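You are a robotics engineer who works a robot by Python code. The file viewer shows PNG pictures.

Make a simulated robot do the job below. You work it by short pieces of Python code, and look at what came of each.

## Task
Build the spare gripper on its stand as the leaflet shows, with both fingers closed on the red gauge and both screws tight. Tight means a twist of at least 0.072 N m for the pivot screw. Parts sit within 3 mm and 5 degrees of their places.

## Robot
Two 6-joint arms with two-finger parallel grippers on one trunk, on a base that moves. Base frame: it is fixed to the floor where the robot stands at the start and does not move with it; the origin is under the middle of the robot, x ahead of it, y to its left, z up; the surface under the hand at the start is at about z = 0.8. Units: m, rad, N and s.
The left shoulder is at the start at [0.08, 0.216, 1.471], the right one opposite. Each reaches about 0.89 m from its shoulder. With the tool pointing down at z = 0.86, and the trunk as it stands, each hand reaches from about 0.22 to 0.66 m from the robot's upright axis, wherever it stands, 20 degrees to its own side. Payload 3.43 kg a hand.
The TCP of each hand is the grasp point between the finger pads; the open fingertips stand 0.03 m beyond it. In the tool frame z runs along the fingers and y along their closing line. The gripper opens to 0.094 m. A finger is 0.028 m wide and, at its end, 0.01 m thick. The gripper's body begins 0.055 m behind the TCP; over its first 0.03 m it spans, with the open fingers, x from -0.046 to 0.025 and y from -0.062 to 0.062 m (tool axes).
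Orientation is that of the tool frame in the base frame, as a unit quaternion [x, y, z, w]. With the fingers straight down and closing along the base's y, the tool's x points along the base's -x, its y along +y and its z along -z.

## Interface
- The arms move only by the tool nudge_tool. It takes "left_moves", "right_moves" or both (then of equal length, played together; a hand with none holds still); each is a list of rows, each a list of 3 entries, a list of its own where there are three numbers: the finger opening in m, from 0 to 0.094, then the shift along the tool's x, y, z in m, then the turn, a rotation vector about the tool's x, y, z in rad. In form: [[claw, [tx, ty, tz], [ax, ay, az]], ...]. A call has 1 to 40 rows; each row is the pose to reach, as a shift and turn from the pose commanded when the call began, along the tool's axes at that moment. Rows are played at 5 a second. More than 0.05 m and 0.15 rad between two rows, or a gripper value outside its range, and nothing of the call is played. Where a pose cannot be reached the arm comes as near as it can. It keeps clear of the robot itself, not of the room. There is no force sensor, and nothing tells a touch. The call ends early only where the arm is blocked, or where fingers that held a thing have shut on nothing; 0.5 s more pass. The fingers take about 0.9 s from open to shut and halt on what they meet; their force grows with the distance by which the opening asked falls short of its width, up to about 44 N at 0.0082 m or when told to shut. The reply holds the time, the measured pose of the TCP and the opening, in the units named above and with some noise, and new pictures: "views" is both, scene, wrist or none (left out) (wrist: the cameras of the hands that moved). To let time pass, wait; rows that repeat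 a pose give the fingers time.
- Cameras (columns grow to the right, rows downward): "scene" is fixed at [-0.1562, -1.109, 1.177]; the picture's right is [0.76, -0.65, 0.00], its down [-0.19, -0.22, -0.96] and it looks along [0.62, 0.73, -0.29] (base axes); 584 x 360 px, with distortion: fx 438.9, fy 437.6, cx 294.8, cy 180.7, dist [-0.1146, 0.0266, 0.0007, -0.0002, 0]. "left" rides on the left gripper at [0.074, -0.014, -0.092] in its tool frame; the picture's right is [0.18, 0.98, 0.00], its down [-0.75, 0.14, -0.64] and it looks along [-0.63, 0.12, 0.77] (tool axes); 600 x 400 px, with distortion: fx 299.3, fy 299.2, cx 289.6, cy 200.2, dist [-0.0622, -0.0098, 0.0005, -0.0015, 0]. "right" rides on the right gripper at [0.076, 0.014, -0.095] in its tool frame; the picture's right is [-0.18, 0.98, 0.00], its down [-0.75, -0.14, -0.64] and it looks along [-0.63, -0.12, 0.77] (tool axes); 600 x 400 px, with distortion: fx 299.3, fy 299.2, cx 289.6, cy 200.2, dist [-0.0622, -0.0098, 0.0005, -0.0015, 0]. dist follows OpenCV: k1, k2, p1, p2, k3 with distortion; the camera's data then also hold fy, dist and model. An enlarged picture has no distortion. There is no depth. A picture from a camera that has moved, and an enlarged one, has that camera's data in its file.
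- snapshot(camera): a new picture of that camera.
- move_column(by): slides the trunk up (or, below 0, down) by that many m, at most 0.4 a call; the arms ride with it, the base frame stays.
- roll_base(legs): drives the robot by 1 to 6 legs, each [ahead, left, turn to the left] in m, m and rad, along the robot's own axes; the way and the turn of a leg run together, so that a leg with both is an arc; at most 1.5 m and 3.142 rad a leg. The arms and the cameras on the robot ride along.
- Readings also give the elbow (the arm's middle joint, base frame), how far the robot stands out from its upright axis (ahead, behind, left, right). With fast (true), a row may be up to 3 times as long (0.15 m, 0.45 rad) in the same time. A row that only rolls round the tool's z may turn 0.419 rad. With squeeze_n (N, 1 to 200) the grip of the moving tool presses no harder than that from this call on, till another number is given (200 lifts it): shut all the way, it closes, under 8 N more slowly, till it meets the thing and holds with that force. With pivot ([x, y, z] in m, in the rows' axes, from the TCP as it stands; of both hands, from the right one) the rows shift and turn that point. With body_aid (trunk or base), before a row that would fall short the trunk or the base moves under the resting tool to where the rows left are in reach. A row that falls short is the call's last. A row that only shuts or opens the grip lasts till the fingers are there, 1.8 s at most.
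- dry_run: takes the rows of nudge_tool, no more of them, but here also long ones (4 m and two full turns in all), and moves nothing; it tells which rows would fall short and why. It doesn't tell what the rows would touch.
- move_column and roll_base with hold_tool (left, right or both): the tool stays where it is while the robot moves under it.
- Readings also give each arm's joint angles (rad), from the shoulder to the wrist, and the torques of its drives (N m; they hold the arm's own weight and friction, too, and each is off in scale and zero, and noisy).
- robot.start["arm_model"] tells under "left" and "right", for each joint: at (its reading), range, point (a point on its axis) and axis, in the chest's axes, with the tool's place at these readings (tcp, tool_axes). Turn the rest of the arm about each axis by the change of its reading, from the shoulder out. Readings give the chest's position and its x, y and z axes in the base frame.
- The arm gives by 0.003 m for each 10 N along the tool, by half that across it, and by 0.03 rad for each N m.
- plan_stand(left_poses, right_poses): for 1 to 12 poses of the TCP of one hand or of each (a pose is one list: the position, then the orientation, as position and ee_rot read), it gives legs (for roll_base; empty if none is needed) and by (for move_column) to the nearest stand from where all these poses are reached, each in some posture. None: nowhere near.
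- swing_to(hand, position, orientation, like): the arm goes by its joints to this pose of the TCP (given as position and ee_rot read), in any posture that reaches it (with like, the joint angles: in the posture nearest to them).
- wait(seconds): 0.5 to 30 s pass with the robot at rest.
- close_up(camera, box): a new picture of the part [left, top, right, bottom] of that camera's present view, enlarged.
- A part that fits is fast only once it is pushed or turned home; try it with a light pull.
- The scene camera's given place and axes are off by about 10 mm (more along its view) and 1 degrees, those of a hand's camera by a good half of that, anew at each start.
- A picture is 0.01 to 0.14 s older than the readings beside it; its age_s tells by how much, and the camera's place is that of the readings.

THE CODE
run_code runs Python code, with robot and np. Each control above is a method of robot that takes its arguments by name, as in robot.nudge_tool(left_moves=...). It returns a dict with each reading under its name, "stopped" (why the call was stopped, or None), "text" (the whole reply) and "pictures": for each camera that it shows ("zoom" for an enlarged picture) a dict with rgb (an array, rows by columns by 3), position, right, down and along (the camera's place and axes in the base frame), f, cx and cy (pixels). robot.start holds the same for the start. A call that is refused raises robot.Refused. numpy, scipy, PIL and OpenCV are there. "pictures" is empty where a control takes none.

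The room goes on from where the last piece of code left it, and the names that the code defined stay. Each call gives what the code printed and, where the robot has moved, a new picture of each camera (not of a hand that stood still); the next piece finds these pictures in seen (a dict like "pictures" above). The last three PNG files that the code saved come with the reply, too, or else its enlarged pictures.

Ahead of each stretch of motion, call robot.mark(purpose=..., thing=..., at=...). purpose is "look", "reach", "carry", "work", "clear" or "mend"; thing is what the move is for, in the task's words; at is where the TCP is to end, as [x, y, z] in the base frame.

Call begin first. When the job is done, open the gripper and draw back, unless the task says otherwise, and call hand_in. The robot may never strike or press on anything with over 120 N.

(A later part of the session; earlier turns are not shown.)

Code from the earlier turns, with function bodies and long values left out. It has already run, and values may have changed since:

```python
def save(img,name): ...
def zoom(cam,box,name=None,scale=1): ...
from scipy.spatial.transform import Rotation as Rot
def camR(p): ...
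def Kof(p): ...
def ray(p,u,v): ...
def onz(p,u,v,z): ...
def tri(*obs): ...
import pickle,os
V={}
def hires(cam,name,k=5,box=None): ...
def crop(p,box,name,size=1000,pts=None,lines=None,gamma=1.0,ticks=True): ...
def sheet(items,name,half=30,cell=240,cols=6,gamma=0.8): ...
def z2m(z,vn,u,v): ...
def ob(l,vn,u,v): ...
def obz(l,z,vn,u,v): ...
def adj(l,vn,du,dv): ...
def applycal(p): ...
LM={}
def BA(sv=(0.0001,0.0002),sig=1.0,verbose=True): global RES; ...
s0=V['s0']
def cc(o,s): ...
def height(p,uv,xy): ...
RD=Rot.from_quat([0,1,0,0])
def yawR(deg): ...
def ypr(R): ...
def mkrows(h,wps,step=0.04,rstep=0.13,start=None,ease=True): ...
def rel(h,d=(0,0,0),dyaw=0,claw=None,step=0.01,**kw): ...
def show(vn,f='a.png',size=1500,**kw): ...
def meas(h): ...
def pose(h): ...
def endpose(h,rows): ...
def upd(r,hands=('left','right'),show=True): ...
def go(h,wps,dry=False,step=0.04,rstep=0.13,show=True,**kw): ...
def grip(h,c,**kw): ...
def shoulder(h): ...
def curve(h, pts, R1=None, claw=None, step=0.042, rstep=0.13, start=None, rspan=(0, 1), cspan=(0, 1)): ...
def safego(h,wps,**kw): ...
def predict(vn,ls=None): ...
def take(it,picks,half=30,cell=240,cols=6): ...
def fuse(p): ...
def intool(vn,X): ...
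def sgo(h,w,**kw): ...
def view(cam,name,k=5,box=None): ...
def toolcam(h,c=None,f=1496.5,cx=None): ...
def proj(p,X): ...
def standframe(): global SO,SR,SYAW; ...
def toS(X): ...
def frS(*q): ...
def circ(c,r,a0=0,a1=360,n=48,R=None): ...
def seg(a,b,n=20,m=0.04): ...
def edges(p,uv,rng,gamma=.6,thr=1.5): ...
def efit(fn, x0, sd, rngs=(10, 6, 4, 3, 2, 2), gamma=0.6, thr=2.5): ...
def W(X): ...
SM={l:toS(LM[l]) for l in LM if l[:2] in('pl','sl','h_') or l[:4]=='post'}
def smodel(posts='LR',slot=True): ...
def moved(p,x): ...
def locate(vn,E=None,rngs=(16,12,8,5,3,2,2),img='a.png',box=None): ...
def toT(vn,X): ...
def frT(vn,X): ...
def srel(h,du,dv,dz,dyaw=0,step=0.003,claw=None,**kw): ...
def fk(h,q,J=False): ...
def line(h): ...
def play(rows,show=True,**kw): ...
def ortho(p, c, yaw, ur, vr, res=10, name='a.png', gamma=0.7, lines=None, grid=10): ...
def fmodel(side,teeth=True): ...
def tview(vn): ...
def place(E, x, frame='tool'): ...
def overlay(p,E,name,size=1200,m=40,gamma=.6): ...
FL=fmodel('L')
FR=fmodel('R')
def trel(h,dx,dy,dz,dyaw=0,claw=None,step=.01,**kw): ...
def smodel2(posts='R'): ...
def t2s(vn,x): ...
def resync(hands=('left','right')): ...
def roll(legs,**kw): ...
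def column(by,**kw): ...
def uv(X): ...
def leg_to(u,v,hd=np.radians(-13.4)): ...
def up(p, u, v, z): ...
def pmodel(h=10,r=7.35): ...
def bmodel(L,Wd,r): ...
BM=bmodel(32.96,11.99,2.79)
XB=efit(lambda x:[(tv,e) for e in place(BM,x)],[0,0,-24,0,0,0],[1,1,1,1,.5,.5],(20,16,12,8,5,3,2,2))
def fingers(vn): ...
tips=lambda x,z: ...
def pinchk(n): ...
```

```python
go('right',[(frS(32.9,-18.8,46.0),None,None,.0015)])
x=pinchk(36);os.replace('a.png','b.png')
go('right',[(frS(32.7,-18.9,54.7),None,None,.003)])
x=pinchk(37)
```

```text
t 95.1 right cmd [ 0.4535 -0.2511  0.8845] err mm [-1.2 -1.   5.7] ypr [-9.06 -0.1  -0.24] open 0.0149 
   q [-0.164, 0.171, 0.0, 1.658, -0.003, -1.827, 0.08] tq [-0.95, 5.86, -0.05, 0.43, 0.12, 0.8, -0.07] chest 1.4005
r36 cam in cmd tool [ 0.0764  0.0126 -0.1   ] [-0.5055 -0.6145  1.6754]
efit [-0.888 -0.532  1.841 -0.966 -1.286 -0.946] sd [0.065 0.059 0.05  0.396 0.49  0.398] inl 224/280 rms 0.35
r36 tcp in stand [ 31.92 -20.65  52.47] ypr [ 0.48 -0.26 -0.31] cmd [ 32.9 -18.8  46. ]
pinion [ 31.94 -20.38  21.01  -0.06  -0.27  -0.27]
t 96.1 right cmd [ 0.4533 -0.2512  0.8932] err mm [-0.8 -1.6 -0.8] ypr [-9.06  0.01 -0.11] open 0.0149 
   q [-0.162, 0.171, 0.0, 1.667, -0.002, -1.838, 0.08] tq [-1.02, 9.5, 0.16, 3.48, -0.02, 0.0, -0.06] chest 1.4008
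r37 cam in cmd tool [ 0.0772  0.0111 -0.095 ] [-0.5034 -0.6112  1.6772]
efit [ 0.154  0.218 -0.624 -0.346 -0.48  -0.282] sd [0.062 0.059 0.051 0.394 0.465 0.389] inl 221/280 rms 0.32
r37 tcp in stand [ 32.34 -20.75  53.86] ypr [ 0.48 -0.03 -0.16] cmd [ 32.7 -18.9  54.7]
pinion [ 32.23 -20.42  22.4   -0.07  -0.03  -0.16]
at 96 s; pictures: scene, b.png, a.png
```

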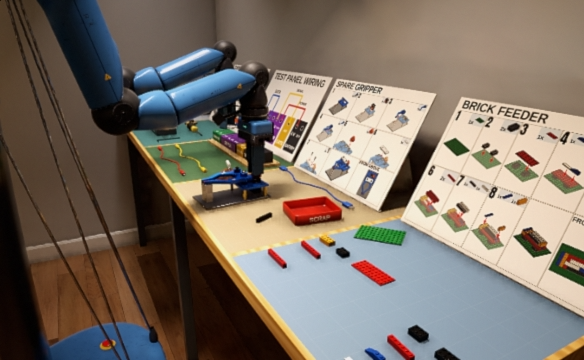

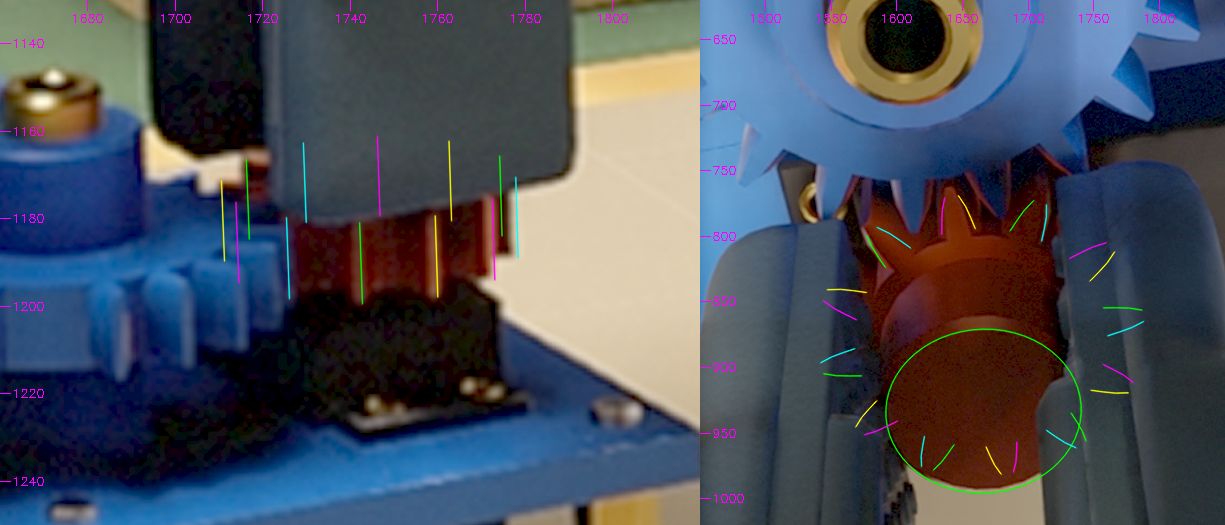

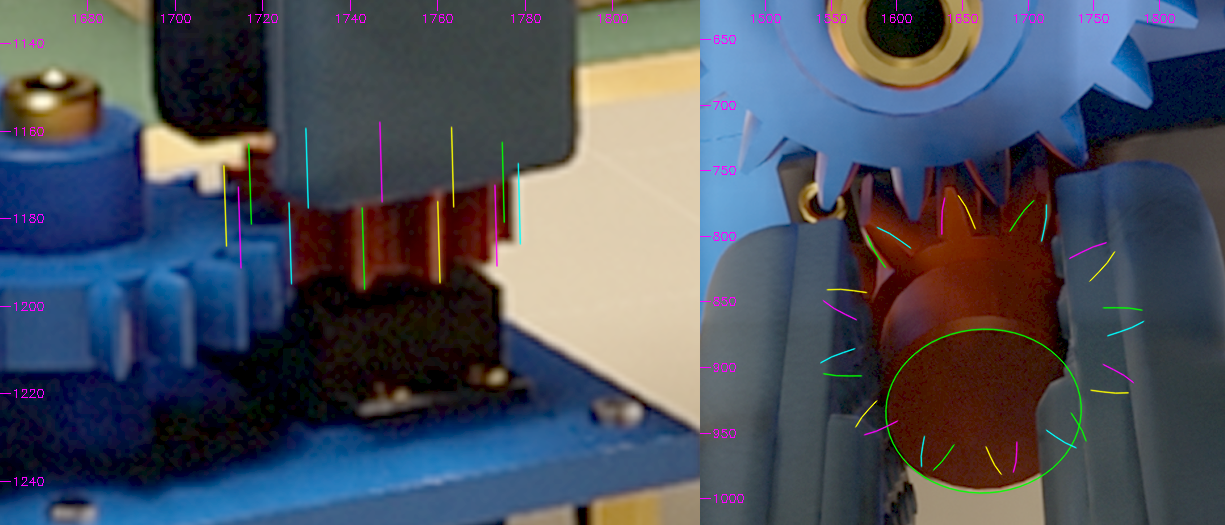

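```python
def wouldsee(h,p,R,X):
    return ((proj(toolcam(h),R.inv().apply(np.array(X)-p))-[V['l0']['cx'],V['l0']['cy']])/5+[289.6,200.2]).round(0)
for yw in(20,35,50):
  for tl in(0,15,25):
    R=Rot.from_rotvec(SR.apply([np.radians(tl),0,0]))*yawR(yw)
    print(yw,tl,wouldsee('right',frS(45,-205,65),R,W([(0,-20,45),(0,20,45),(-90,0,20)])).tolist())
go('right',[(frS(32.7,-18.7,50.8),None,None,.002),(frS(32.7,-18.7,52.6),)],show=False)
robot.mark(purpose='clear',thing='pinion',at=frS(45,-205,70).tolist())
go('right',[(None,None,0.02),(None,None,0.027)],show=False)
RP=Rot.from_rotvec(SR.apply([np.radians(20),0,0]))*yawR(40)
sgo('right',curve('right',[frS(32.7,-18.7,98),frS(45,-205,70)],RP,rspan=(.25,1)))
view('right','r38');view('scene','s38',6,[190,130,290,220]);show('r38','a.png',1400);show('s38','b.png',1000)
```

```text
20 0 [[654.0, 189.0], [704.0, 207.0], [861.0, 5.0]]
20 15 [[574.0, 139.0], [605.0, 147.0], [703.0, -23.0]]
20 25 [[529.0, 113.0], [552.0, 117.0], [628.0, -40.0]]
35 0 [[577.0, 249.0], [606.0, 270.0], [734.0, 140.0]]
35 15 [[523.0, 194.0], [542.0, 206.0], [639.0, 87.0]]
35 25 [[491.0, 163.0], [506.0, 171.0], [590.0, 57.0]]
50 0 [[508.0, 288.0], [523.0, 310.0], [634.0, 221.0]]
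50 15 [[472.0, 233.0], [483.0, 246.0], [575.0, 163.0]]
50 25 [[451.0, 200.0], [459.0, 210.0], [544.0, 128.0]]
t 101.2 right cmd [ 0.4343 -0.4367  0.9085] err mm [-1.5 -1.8 -0.9] ypr [40.62 -3.31 20.01] open 0.0265 
   q [0.405, 0.354, 0.0, 1.415, 0.333, -1.918, -1.255] tq [-1.71, 11.02, 0.03, 3.71, 0.23, 0.02, -0.06] chest 1.401
r38 cam in cmd tool [ 0.0784  0.0128 -0.0951] [-0.51   -0.6087  1.6787]
a.png origin 0 0 scale 0.4168
b.png origin 1343 902 scale 1.6502
at 101 s; pictures: scene, right, a.png, b.png
```

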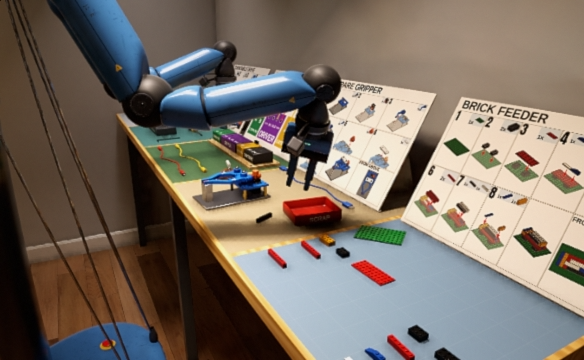

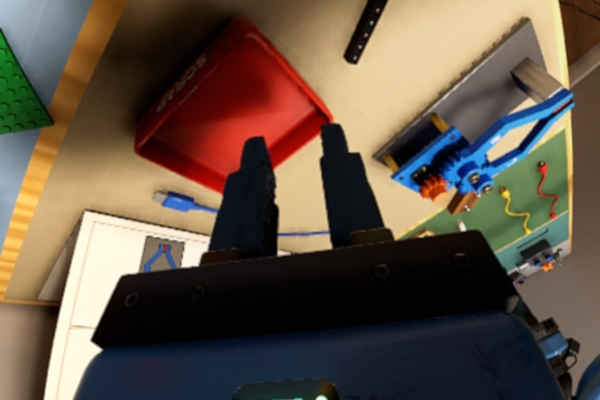

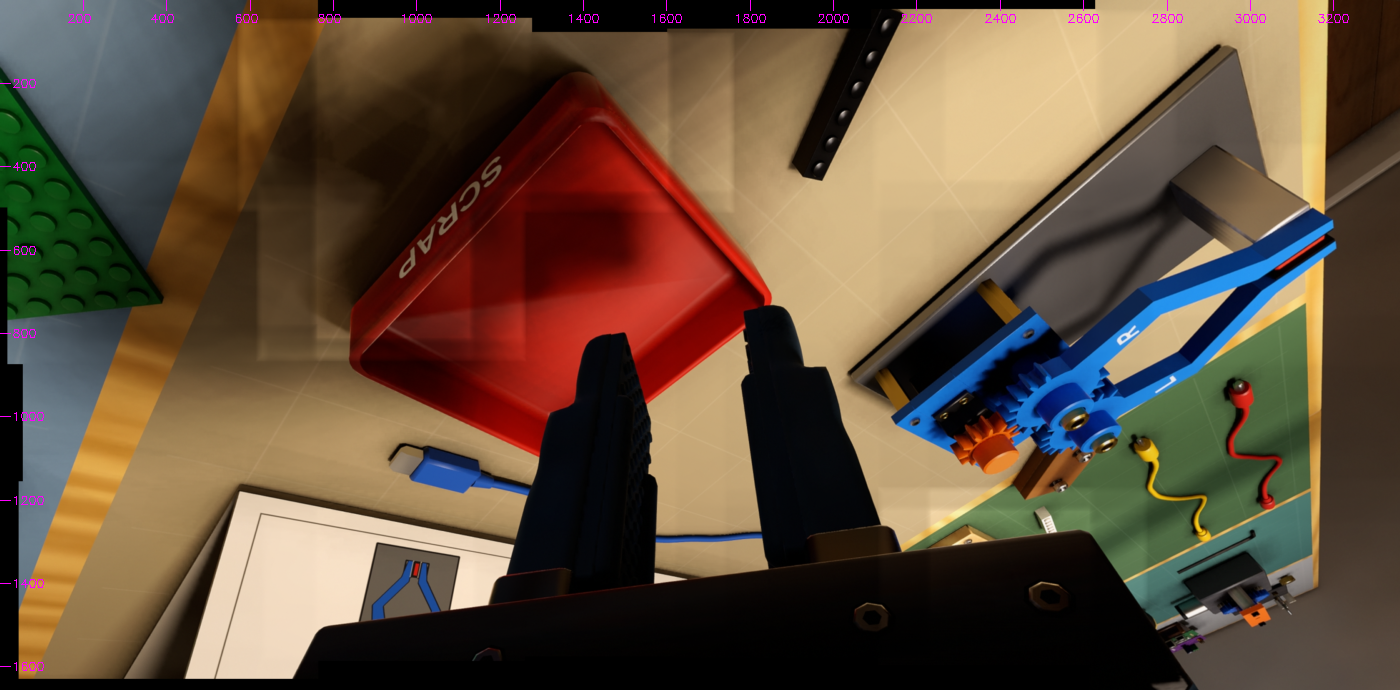

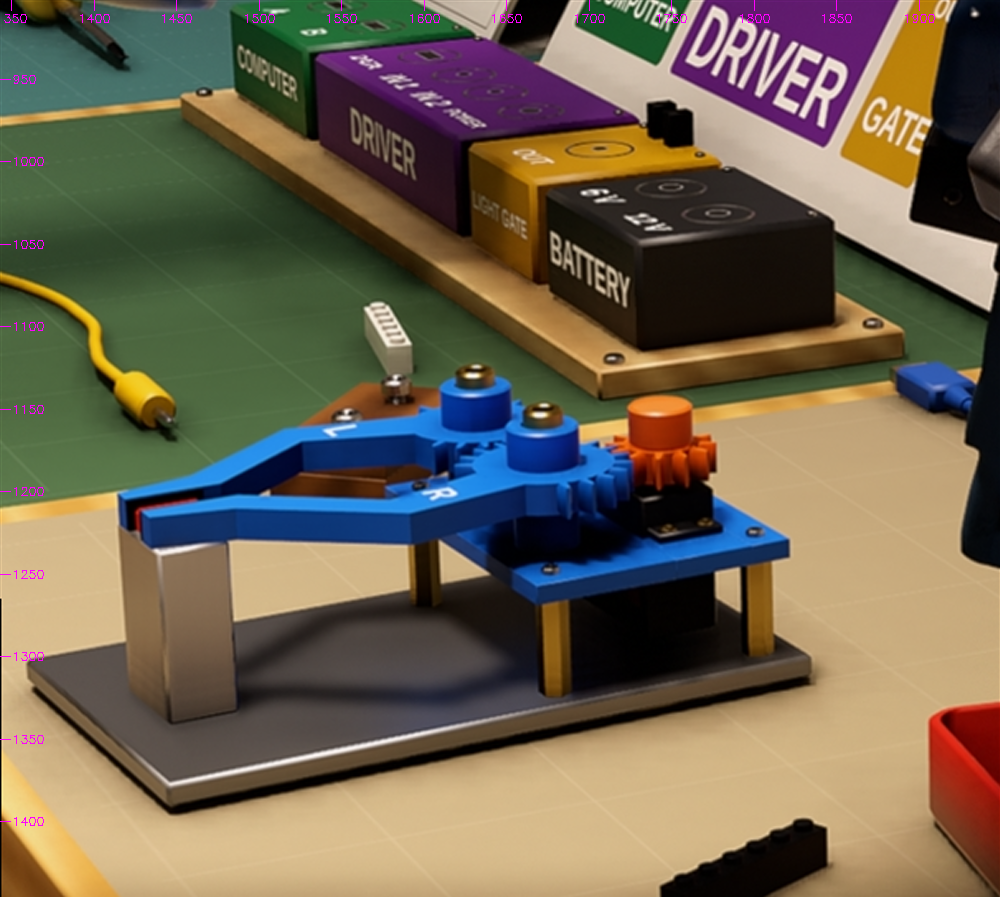

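```python
locate('r38',smodel2('LR'),(22,16,12,8,5,3,2,2),img=None)
robot.mark(purpose='carry',thing='cover plate',at=frS(0,-.8,63).tolist())
sgo('left',curve('left',[frS(3,15,95),frS(0,-.8,85),frS(0,-.8,70)],yawR(SYAW-90.2)))
view('left','l39');view('scene','s39',6,[190,130,290,220])
def side(n,box=[380,110,560,230]):
    p=view('right',n,6,box)
    for k in('position','right','down','along'):p[k]=V['r38'][k]
    return p
side('r39')
SF=lambda:smodel('',False)+place(FL[:7],[0,19.7,21,179.55,0,0],'stand')[:0]
locate('l39',SF(),(30,22,16,12,8,5,3,2,2),img=None);x0=t2s('l39',XB);print(x0)
x=efit(lambda x:[(V['l39'],e) for e in place(BM,x,'stand')],x0,[1,1,1,1,.5,.5],(8,5,3,2,2));fingers('l39')
overlay(V['l39'],place(BM,x,'stand')+SF()+[W(seg((-100,0,20),(-99,0,20)))],'a.png',1400);overlay(V['s39'],place(BM,x,'stand')+smodel2('LR'),'b.png',900,20);overlay(V['r39'],place(BM,x,'stand')+smodel2('LR'),'c.png',900,20)
```

```text
efit [ 0.581 -0.906 -0.282 -0.395 -0.695  0.043] sd [0.252 0.173 0.228 0.633 0.656 0.759] inl 183/280 rms 0.38
r38 tcp in stand [  45.01 -207.56   69.23] ypr [50.14 -3.35 19.98] cmd [  45. -205.   70.]
t 103.7 left cmd [ 0.4241 -0.2279  0.9085] err mm [ 0.4 -1.8 -1.2] ypr [-99.57   0.07   0.09] open 0.0232 
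   q [-0.747, 0.461, 0.0, 1.29, 0.0, -1.751, -0.749] tq [-0.01, 15.45, -0.75, 4.49, 0.22, 0.0, -0.04] chest 1.4009
l39 cam in cmd tool [ 0.0737 -0.0146 -0.0907] [-0.5796 -0.4793  1.3201]
r39 cam in cmd tool [ 0.0778  0.0142 -0.0935] [-0.5059 -0.6099  1.6755]
efit [-0.053 -0.976  1.732 -0.307 -0.135 -0.838] sd [0.196 0.155 0.155 0.904 0.949 0.584] inl 101/160 rms 0.37
l39 tcp in stand [ 0.21 -2.59 70.83] ypr [-89.95   0.04   0.05] cmd [-0.  -0.8 70. ]
[  0.1461  -1.7767  47.9206 -89.7162   0.1103  -0.0924]
efit [  0.054  -1.553  48.391 -89.821   0.224   0.365] sd [0.025 0.083 0.155 0.042 0.269 0.115] inl 154/188 rms 0.39
efit [  0.006  19.694  21.308 179.995   0.453   0.084] sd [0.031 0.066 0.168 0.069 0.195 0.224] inl 107/314 rms 0.62
efit [ -0.719 -20.91   21.79  179.696   0.29   -0.571] sd [0.035 0.107 0.161 0.078 0.127 0.12 ] inl 159/314 rms 0.43
a.png origin 648 235 scale 0.9168
b.png origin 1560 1064 scale 3.2491
c.png origin 2569 891 scale 1.1321
at 104 s; pictures: scene, left, a.png, b.png, c.png
```

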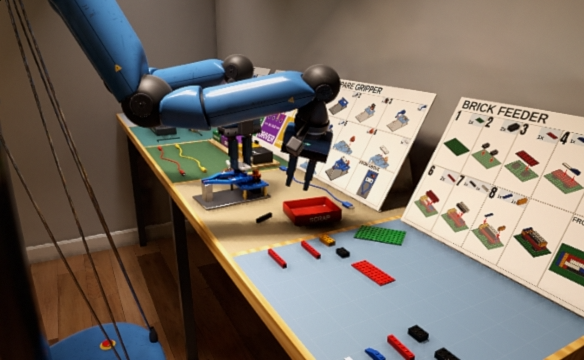

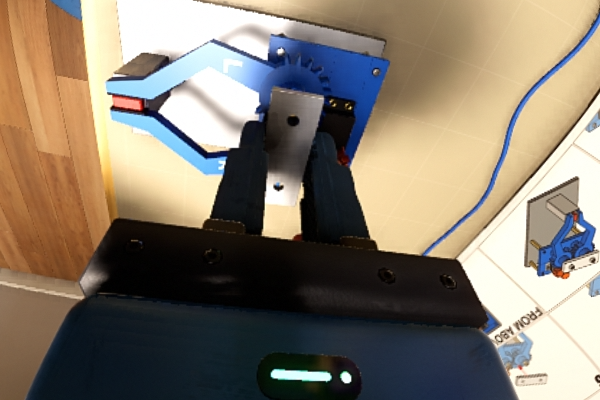

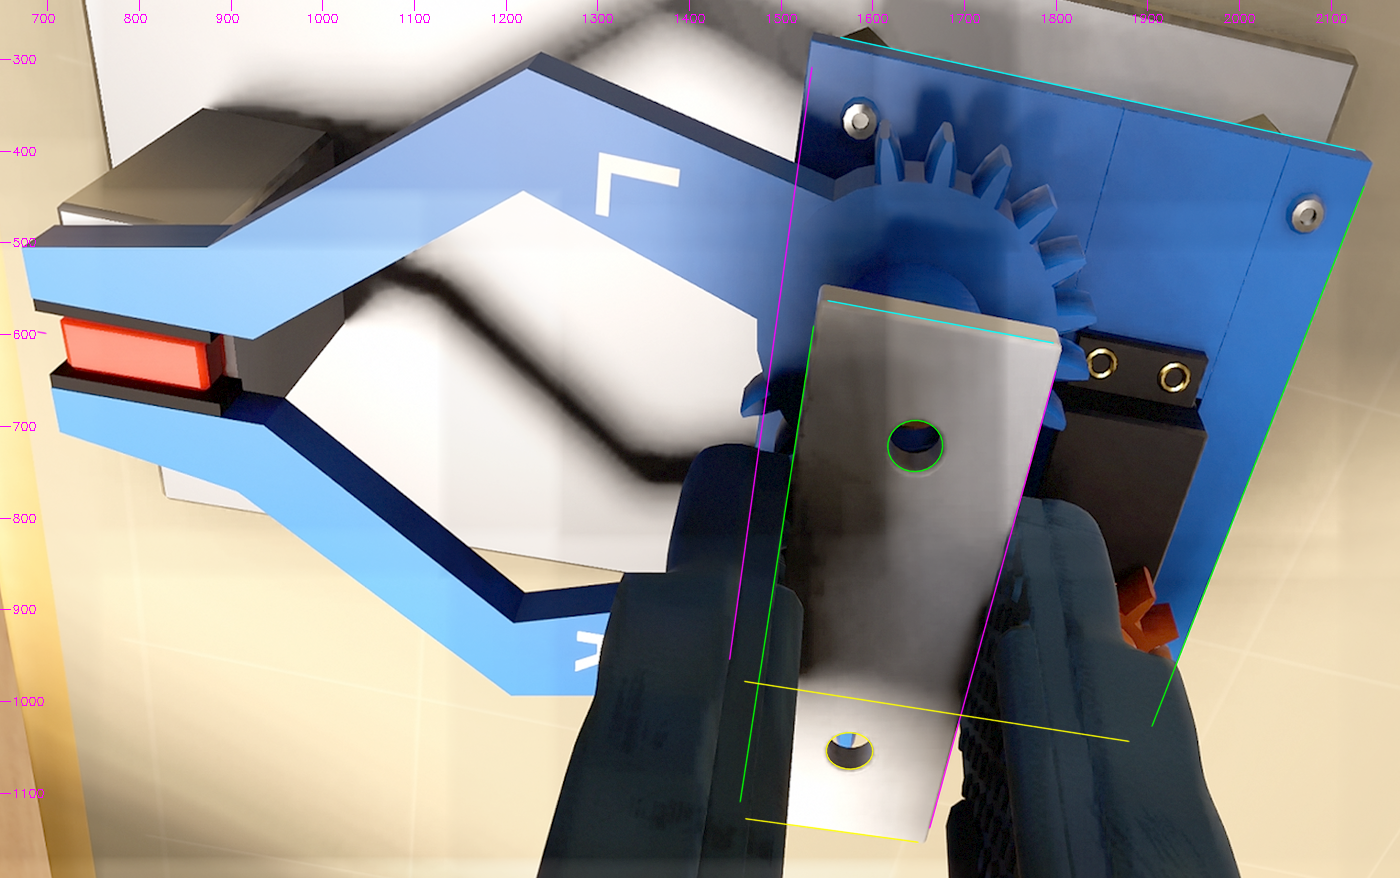

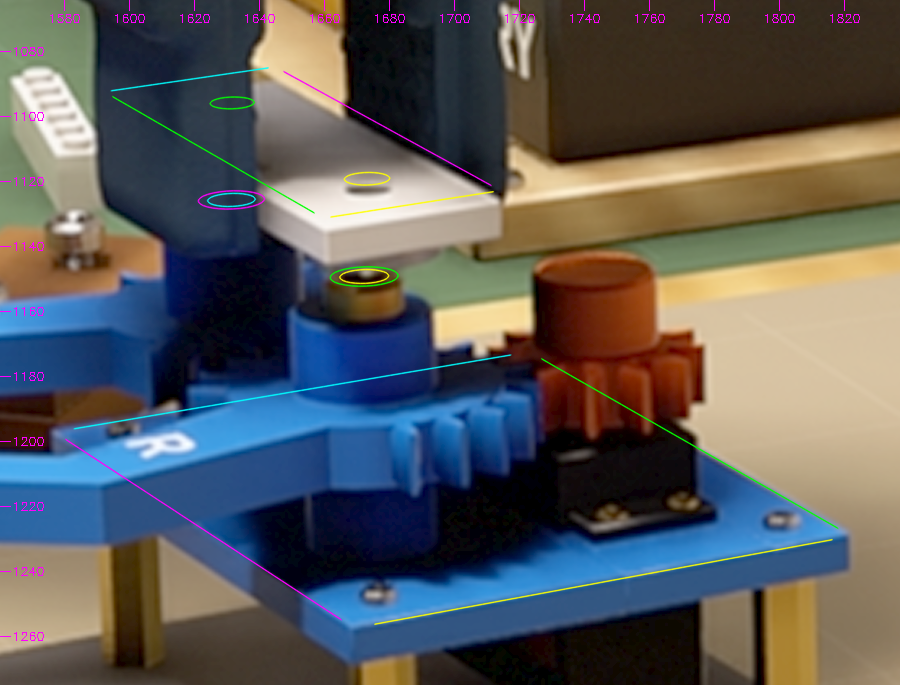

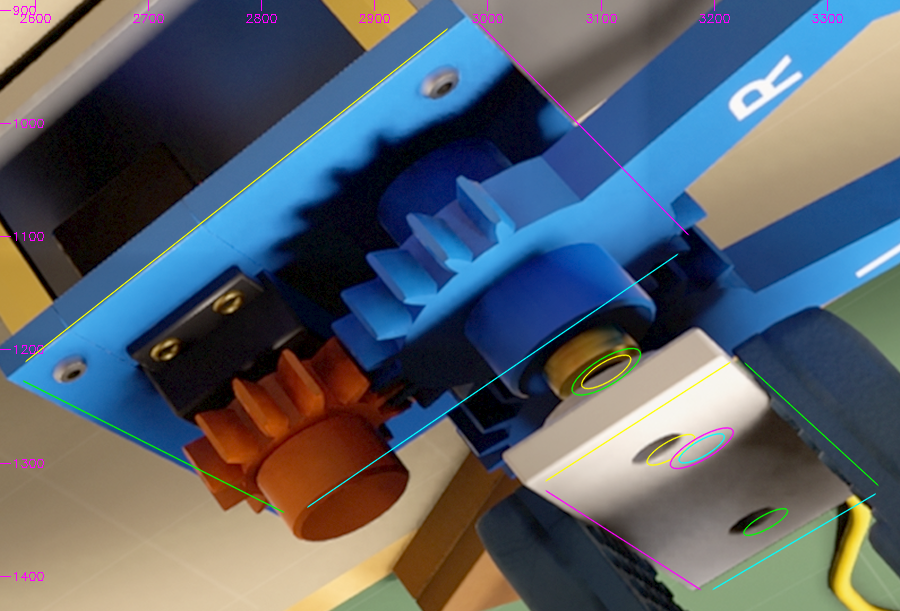

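```python
def smod(vn,posts='',th=4.0):
    c=toS(V[vn]['position']);E=smodel(posts,False)
    for a,b,n in[('pl_nr','pl_nl',(-1,0)),('pl_nl','pl_fl',(0,1)),('pl_fl','pl_fr',(1,0)),('pl_fr','pl_nr',(0,-1))]:
        if (c-SM[a])[:2]@n>8:E.append(W(seg(SM[a]-[0,0,th],SM[b]-[0,0,th],40)))
    return E
efit(lambda x:[(V[v],e) for v in('r4','r5','r38') for e in smod(v,'',x[0])[4:]],[4],[1],(4,3,2))
FF=place(FL,[0,19.7,21,179.6,0,0],'stand')[:7]+place(FR,[-.2,-20.1,21,179.7,0,0],'stand')[:7]
applycal(V['l39']);locate('l39',smod('l39')+FF,(22,16,12,8,5,3,2),img=None);locate('l39',smod('l39'),(3,2,2),img=None)
locate('r39',smod('r39','R'),(16,12,8,5,3,2,2),img=None)
x0=t2s('l39',XB);print(x0)
x=efit(lambda x:[(V['l39'],e) for e in place(BM,x,'stand')],x0,[1,1,1,1,.5,.5],(8,5,3,2,2))
x=efit(lambda x:[(V[v],e) for v in('l39','r39','s39') for e in place(BM,x,'stand')],x0,[1,1,1,1,.5,.5],(8,5,3,2,2));fingers('l39')
overlay(V['s39'],place(BM,x,'stand')+smodel2('LR'),'b.png',700,20);overlay(V['r39'],place(BM,x,'stand')+smod('r39','R'),'c.png',900,20)
```

```text
efit [4.972] sd [0.035] inl 109/120 rms 0.39
efit [ 0.331 -0.41   0.445  0.115 -0.704 -0.725] sd [0.125 0.105 0.072 0.679 0.55  0.34 ] inl 345/488 rms 0.38
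l39 tcp in stand [ 0.66 -1.97 69.51] ypr [-89.94   0.01   0.07] cmd [-0.  -0.8 70. ]
efit [ 0.038 -0.153 -0.101 -0.006 -0.087 -0.128] sd [0.187 0.161 0.153 0.914 0.95  0.576] inl 105/200 rms 0.49
l39 tcp in stand [ 0.69 -2.12 69.41] ypr [-89.95   0.     0.07] cmd [-0.  -0.8 70. ]
efit [-0.449  2.019 -0.644  0.14   0.015  0.282] sd [0.258 0.201 0.265 0.828 0.796 0.8  ] inl 108/260 rms 0.54
r39 tcp in stand [  44.53 -205.51   68.6 ] ypr [50.16 -3.35 19.99] cmd [  45. -205.   70.]
[  0.6421  -1.2958  46.5    -89.7171   0.0772  -0.0626]
efit [  0.549  -1.072  46.97  -89.821   0.191   0.395] sd [0.025 0.083 0.155 0.042 0.269 0.115] inl 154/188 rms 0.39
efit [  0.519  -0.97   47.162 -89.829   0.192   0.527] sd [0.013 0.015 0.017 0.033 0.164 0.033] inl 362/564 rms 0.49
efit [  0.049  19.531  21.087 179.567  -0.115  -0.051] sd [0.021 0.049 0.126 0.037 0.089 0.173] inl 208/314 rms 0.42
efit [ -0.123 -20.089  20.987 179.841  -0.07   -0.405] sd [0.035 0.109 0.167 0.078 0.124 0.122] inl 148/314 rms 0.36
b.png origin 1560 1066 scale 2.5271
c.png origin 2551 877 scale 1.1236
at 104 s; pictures: b.png, c.png
```

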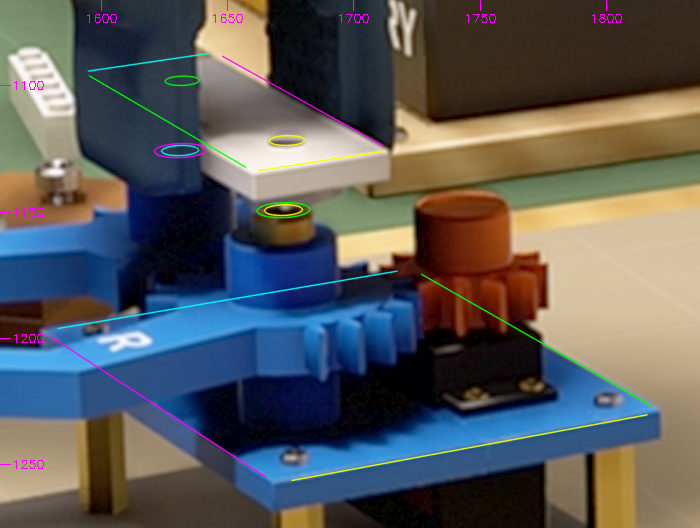

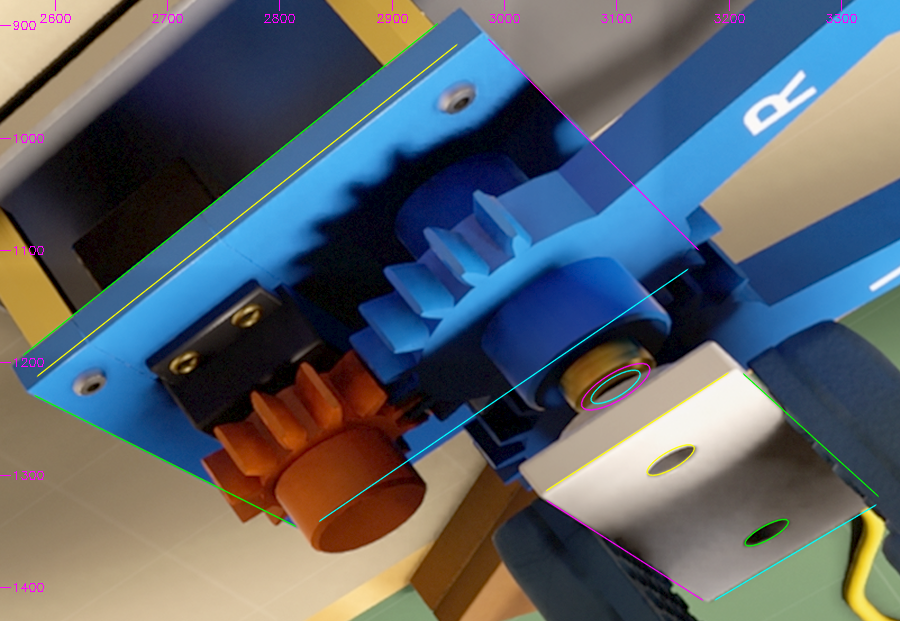

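```python
smod.__defaults__=('',5.0)
def platechk(n,new=True):
    l,r,s='l%d'%n,'r%d'%n,'s%d'%n
    if new: view('left',l,5,[90,10,420,230]);view('right',r,6,[380,110,560,230]);view('scene',s,6,[190,150,287,210])
    applycal(V[l]);applycal(V[r])
    locate(l,smod(l)+FF,(22,16,12,8,5,3,2),img=None);locate(l,smod(l),(3,2,2),img=None);locate(r,smod(r)+FF,(22,16,12,8,5,3,2,2),img=None)
    x0=t2s(l,XB)
    x=efit(lambda x:[(V[l],e) for e in place(BM,x,'stand')],x0,[1,1,1,1,1,1],(12,8,5,3,2,2))
    x=efit(lambda x:[(V[v],e) for v in(l,r,s) for e in place(BM,x,'stand')],x,[1,1,1,1,1,1],(8,5,3,2,2))
    overlay(V[r],place(BM,x,'stand')+smod(r),'c.png',800,20);return x
x=platechk(39,False);XB[2]+=.5;XB[0]-=.25
p,R=pose('left');d=SR.apply([-x[0]*.8e-3,-x[1]*.8e-3,0])
go('left',[(p+d+[0,0,-.002],Rot.from_euler('z',-.15,degrees=True)*R)])
x=platechk(40)
```

```text
efit [ 0.36  -0.423  0.48   0.433 -0.502 -0.402] sd [0.123 0.102 0.069 0.648 0.544 0.325] inl 386/488 rms 0.38
l39 tcp in stand [ 0.68 -1.95 69.52] ypr [-89.92   0.02   0.09] cmd [-0.  -0.8 70. ]
efit [ 0.026  0.005 -0.008  0.017 -0.071 -0.406] sd [0.186 0.156 0.15  0.893 0.947 0.547] inl 131/200 rms 0.46
l39 tcp in stand [ 0.68 -1.95 69.51] ypr [-89.95   0.02   0.09] cmd [-0.  -0.8 70. ]
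efit [ 0.149 -0.851 -0.121  0.029  1.373 -0.699] sd [0.243 0.109 0.196 0.502 0.388 0.703] inl 348/488 rms 0.41
r39 tcp in stand [  44.65 -206.58   69.21] ypr [50.17 -3.32 19.75] cmd [  45. -205.   70.]
efit [  0.53   -0.863  47.116 -89.819   0.264   0.447] sd [0.025 0.085 0.159 0.042 0.303 0.116] inl 152/188 rms 0.37
efit [  0.654  -1.22   46.438 -89.87   -0.073   0.064] sd [0.014 0.016 0.017 0.038 0.149 0.032] inl 400/564 rms 0.50
c.png origin 2553 876 scale 1.0038
t 104.3 left cmd [ 0.4238 -0.2268  0.9065] err mm [-0.8 -1.3 -0.4] ypr [-100.14    0.     -0.  ] open 0.0232 
   q [-0.747, 0.456, 0.0, 1.292, 0.0, -1.749, -0.759] tq [-0.38, 15.64, -0.33, 4.85, 0.07, -0.08, 0.02] chest 1.4009
l40 cam in cmd tool [ 0.072  -0.0129 -0.0906] [-0.5756 -0.4836  1.3288]
r40 cam in cmd tool [ 0.0783  0.0139 -0.0935] [-0.5064 -0.61    1.6756]
efit [ 0.599 -0.217  0.963  0.24  -0.915  1.373] sd [0.122 0.101 0.069 0.645 0.539 0.323] inl 397/488 rms 0.41
l40 tcp in stand [ 0.08 -1.23 68.14] ypr [-90.53   0.12   0.14] cmd [-0.52  0.18 68.  ]
efit [-0.009  0.016  0.014 -0.065 -0.049 -0.024] sd [0.187 0.154 0.149 0.892 0.944 0.521] inl 137/200 rms 0.49
l40 tcp in stand [ 0.07 -1.22 68.16] ypr [-90.53   0.12   0.14] cmd [-0.52  0.18 68.  ]
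efit [ 0.189 -0.925 -0.166  0.12   1.468 -0.604] sd [0.248 0.11  0.195 0.494 0.384 0.722] inl 353/488 rms 0.43
r40 tcp in stand [  44.63 -206.99   69.04] ypr [50.17 -3.32 19.78] cmd [  45. -205.   70.]
efit [ -0.093  -0.187  45.669 -90.411   0.525   0.318] sd [0.026 0.088 0.166 0.042 0.311 0.123] inl 148/188 rms 0.37
efit [  0.013  -0.547  45.005 -90.453  -0.048   0.051] sd [0.014 0.018 0.017 0.04  0.152 0.033] inl 388/564 rms 0.52
c.png origin 2555 878 scale 1.0101
at 104 s; pictures: scene, c.png
```

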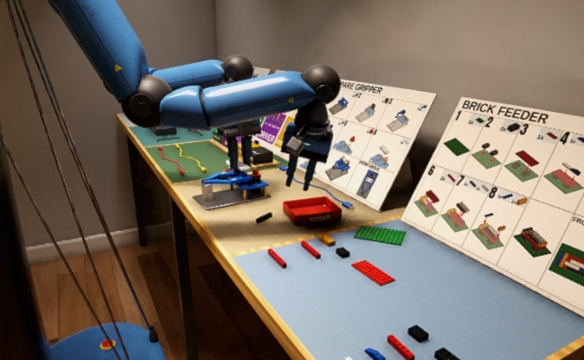

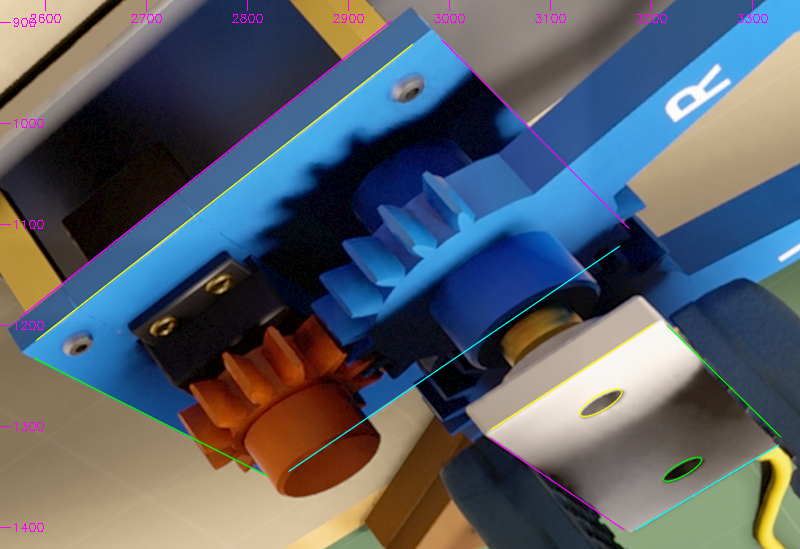

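```python
XB[2]-=.7;XB[0]+=.35
p,R=pose('left');d=SR.apply([0,.00045,0]);R=Rot.from_euler('z',.25,degrees=True)*R
go('left',[(p+d+[0,0,-.001],R),(p+d+[0,0,-.0066],None,None,.0015)])
x=platechk(41);crop(V['l41'],[1400,520,1900,1180],'a.png',800,gamma=.6)
```

```text
t 105.5 left cmd [ 0.4238 -0.2264  0.8999] err mm [ 0.3 -1.3  1. ] ypr [-99.66  -0.01   0.16] open 0.0232 
   q [-0.747, 0.456, 0.0, 1.276, 0.0, -1.733, -0.75] tq [-0.64, 15.9, -0.93, 4.17, -0.06, 0.12, -0.02] chest 1.4015
l41 cam in cmd tool [ 0.0705 -0.0138 -0.092 ] [-0.5784 -0.4827  1.3213]
r41 cam in cmd tool [ 0.0783  0.0139 -0.0935] [-0.5065 -0.6102  1.6755]
efit [ 0.271  0.255  1.015  0.957 -1.036 -0.365] sd [0.117 0.097 0.071 0.649 0.527 0.337] inl 405/488 rms 0.46
l41 tcp in stand [ 0.09 -1.08 62.94] ypr [-89.95   0.13   0.06] cmd [-0.52  0.63 61.4 ]
efit [ 0.12  -0.04  -0.173  0.146 -0.138 -0.723] sd [0.185 0.147 0.145 0.879 0.947 0.536] inl 138/200 rms 0.47
l41 tcp in stand [ 0.16 -1.12 62.76] ypr [-89.99   0.12   0.07] cmd [-0.52  0.63 61.4 ]
efit [ 0.13  -0.933 -0.088 -0.051  1.434 -0.771] sd [0.241 0.11  0.192 0.486 0.378 0.699] inl 354/488 rms 0.43
r41 tcp in stand [  44.52 -207.03   69.12] ypr [50.16 -3.34 19.77] cmd [  45. -205.   70.]
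efit [ -0.007  -0.12   40.249 -89.878   0.582   0.227] sd [0.027 0.089 0.166 0.042 0.302 0.123] inl 153/188 rms 0.40
efit [  0.062  -0.358  39.801 -89.895  -0.048   0.149] sd [0.014 0.018 0.018 0.039 0.161 0.035] inl 399/564 rms 0.57
c.png origin 2554 878 scale 1.039
a.png origin 1400 520 scale 1.2121
at 106 s; pictures: scene, left, c.png, a.png
```

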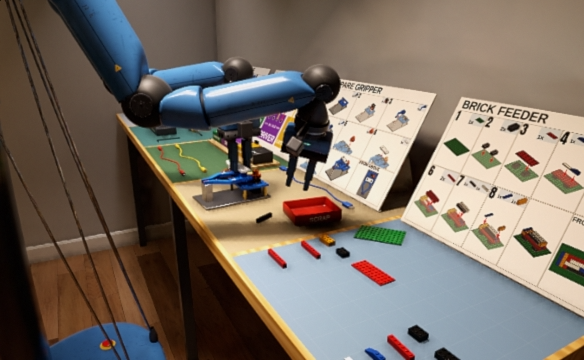

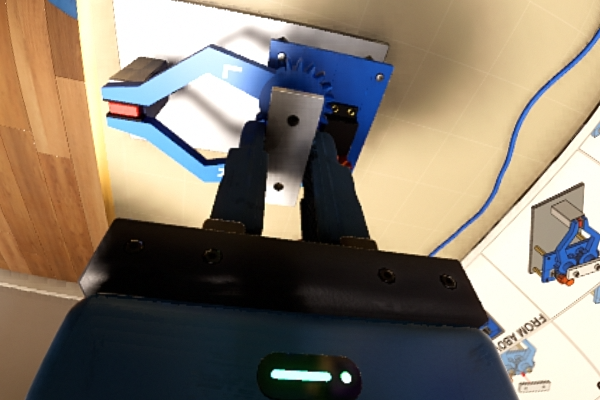

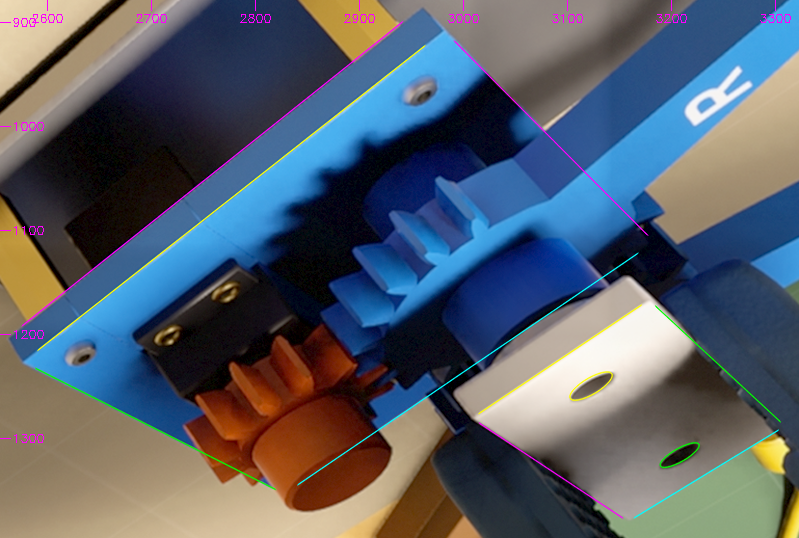

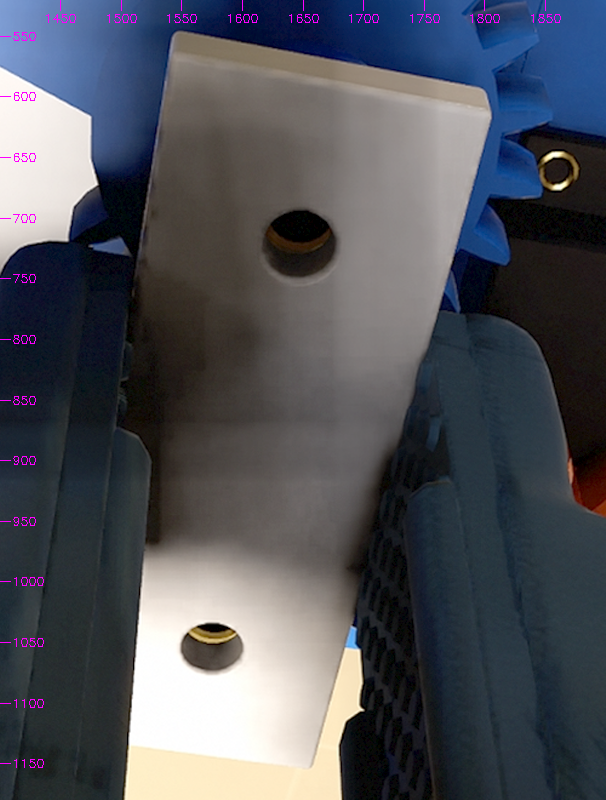

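```python
robot.mark(purpose='clear',thing='cover plate',at=frS(0,0,95).tolist())
p,R=pose('left')
go('left',[(p+[0,0,.001],None,0.027),(None,None,0.033)],show=False)
SN,SFar=LM['scrN'],LM['scrF'];print(SN,SFar)
robot.mark(purpose='reach',thing='screw',at=[SN[0],SN[1],SN[2]+.026])
sgo('left',curve('left',[frS(0,0,98),(SN[0],SN[1]-.01,0.92),(SN[0],SN[1],0.862)],yawR(0),0.024,rspan=(.2,.95),cspan=(.4,.9)))
view('left','l42');view('right','r42',6,[380,60,590,230]);view('scene','s42',6,[190,130,290,220])
tv=tview('l42');crop(tv,[1400,600,1850,1050],'a.png',900,gamma=.6);crop(V['s42'],[1380,1060,1850,1300],'b.png',1200,gamma=.7);print(RD.apply(intool('l42',SN))*1000)
crop(V['r23'],[2900,550,3360,1350],'c.png',900)
```

```text
[ 0.4724 -0.0723  0.8226] [ 0.5021 -0.0519  0.8226]
t 110.6 left cmd [ 0.4724 -0.0723  0.862 ] err mm [-0.6 -1.5  1.1] ypr [0.11 0.23 0.11] open 0.0234 
   q [-0.449, 0.202, 0.0, 1.531, 0.002, -1.735, 0.693] tq [-0.97, 11.3, -0.73, 4.96, -0.02, 0.03, -0.1] chest 1.4015
l42 cam in cmd tool [ 0.0749 -0.0174 -0.0931] [-0.5771 -0.4778  1.3231]
r42 cam in cmd tool [ 0.0782  0.0138 -0.0934] [-0.5064 -0.61    1.6756]
a.png origin 1400 600 scale 2.0
b.png origin 1380 1060 scale 2.5532
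[  0.9409   1.6426 -40.2567]
c.png origin 2900 550 scale 1.125
at 111 s; pictures: scene, left, a.png, b.png, c.png
```

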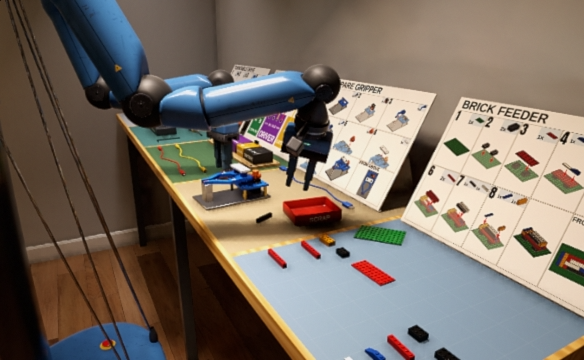

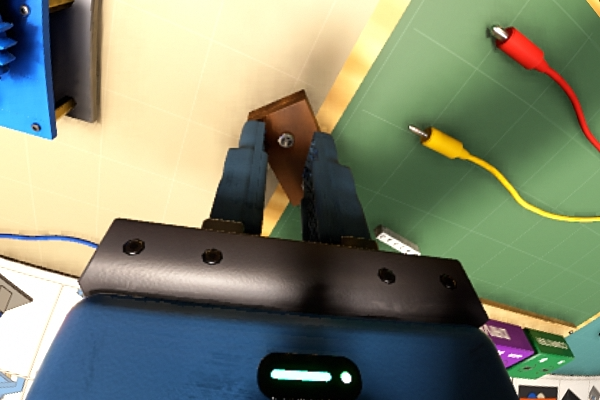

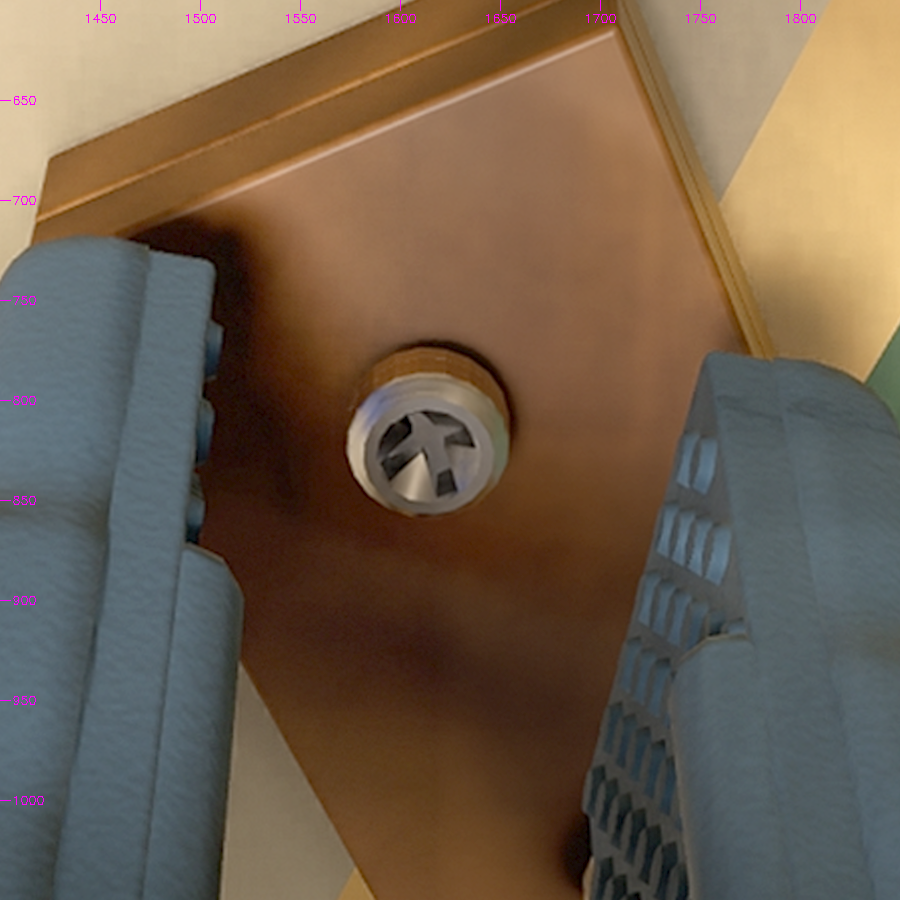

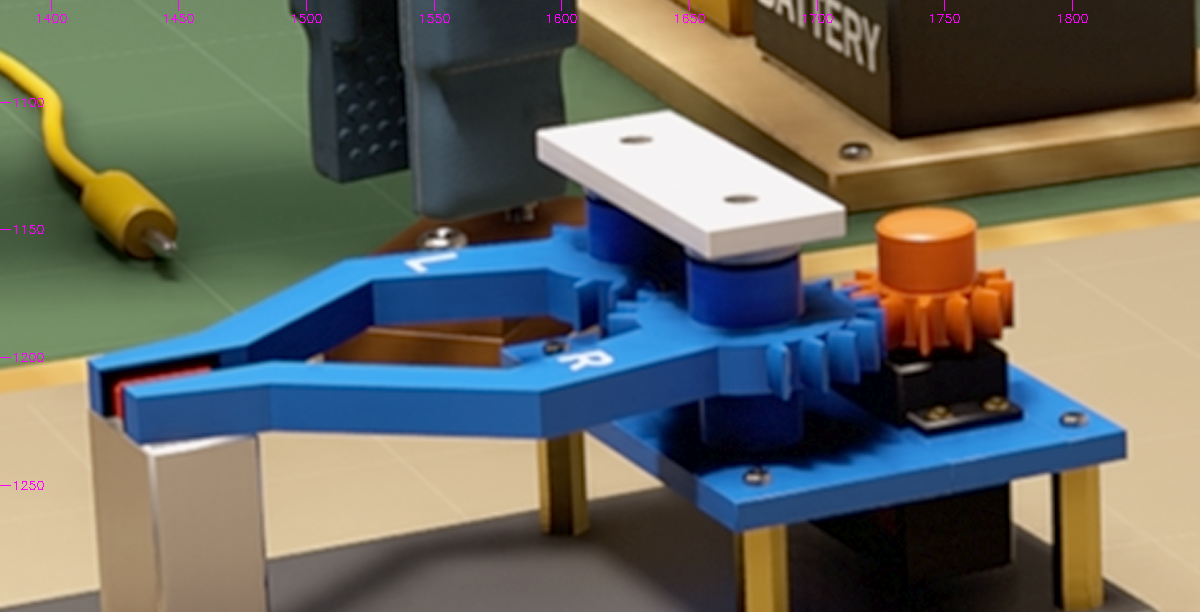

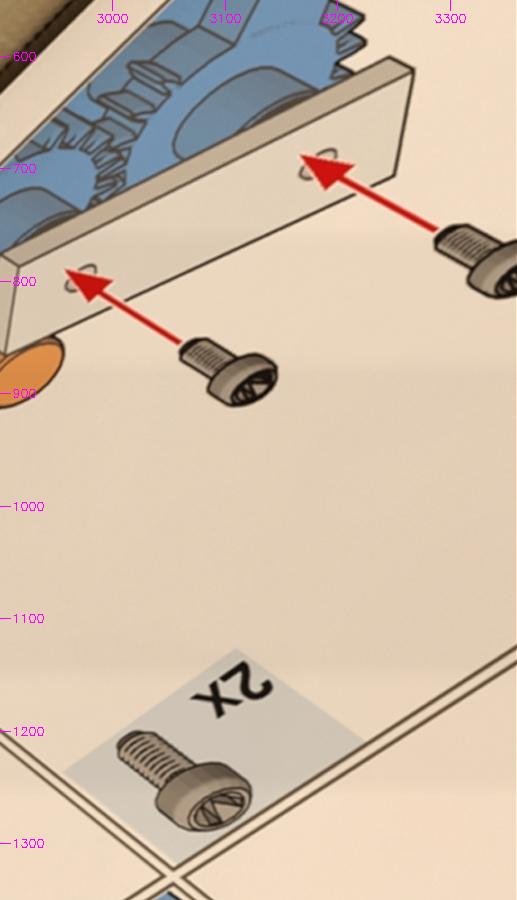

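```python
locate('l42',smod('l42'),(30,22,16,12,8,5,3,2,2),img=None)
print(RD.apply(toT('l42',SN))*1000,[up(tv,1614,826.5,z).round(2) for z in(-39.5,-40.3,-41)])
xs=efit(lambda x:[(V[v],circ(SN+x[:3]/1000,r/1000)) for v in('r1',) for r in x[3:]],[0,0,0,2.8,3.7],[.5,.5,.05,.3,.3],(4,3,2,2))
def smodel_screw(): return [circ((0,0,0),xs[3],n=36),circ((0,0,0),xs[4],n=36)]
SC=smodel_screw()
x=efit(lambda x:[(tv,e) for e in place(SC,x)],[*up(tv,1614,826.5,-40.3),0,0,0],[1,1,1,.01,.5,.5],(4,3,2,2))
def fing(vn,op=None):
    o=(op or V[vn]['st'][V[vn]['cam']+'_opening'])/2+.0007
    return [frT(vn,np.array([(.014,s*o,.01),(.014,s*o,.03),(-.014,s*o,.03),(-.014,s*o,.01)])) for s in(-1,1)]
A=crop(V['s42'],[1490,1080,1620,1180],None,650,lines=fing('l42'),gamma=.6)
B=crop(s0,[1530,1140,1580,1190],None,500,lines=[circ(SN-[0,0,z/1000],.0045) for z in(.8,4.5)],gamma=.6);save(np.hstack([A,B]),'a.png')
crop(tv,[1540,750,1690,900],'b.png',600,lines=place(SC+[circ((0,0,z),4.5) for z in(-.8,-4.5)],x),gamma=.6)
```

```text
efit [-0.226  1.271  0.532  0.504 -0.111 -0.045] sd [0.524 0.42  0.615 0.961 0.876 0.688] inl 93/240 rms 0.55
l42 tcp in stand [ 20.91 159.95  24.87] ypr [ 9.79  0.22 -0.04] cmd [ 21.58 160.68  23.52]
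[  0.9411   0.6397 -40.7579] [array([ -0.2,   0.8, -39.5]), array([  0.24,   0.89, -40.3 ]), array([  0.63,   0.96, -41.  ])]
efit [ 0.037 -0.034 -0.     2.807  3.695] sd [0.021 0.024 0.05  0.021 0.019] inl 95/96 rms 0.29
efit [  0.484   0.882 -40.413   0.     -0.014   0.025] sd [0.373 0.082 0.676 0.01  0.467 0.484] inl 60/72 rms 0.63
b.png origin 1540 750 scale 4.0
at 111 s; pictures: a.png, b.png
```

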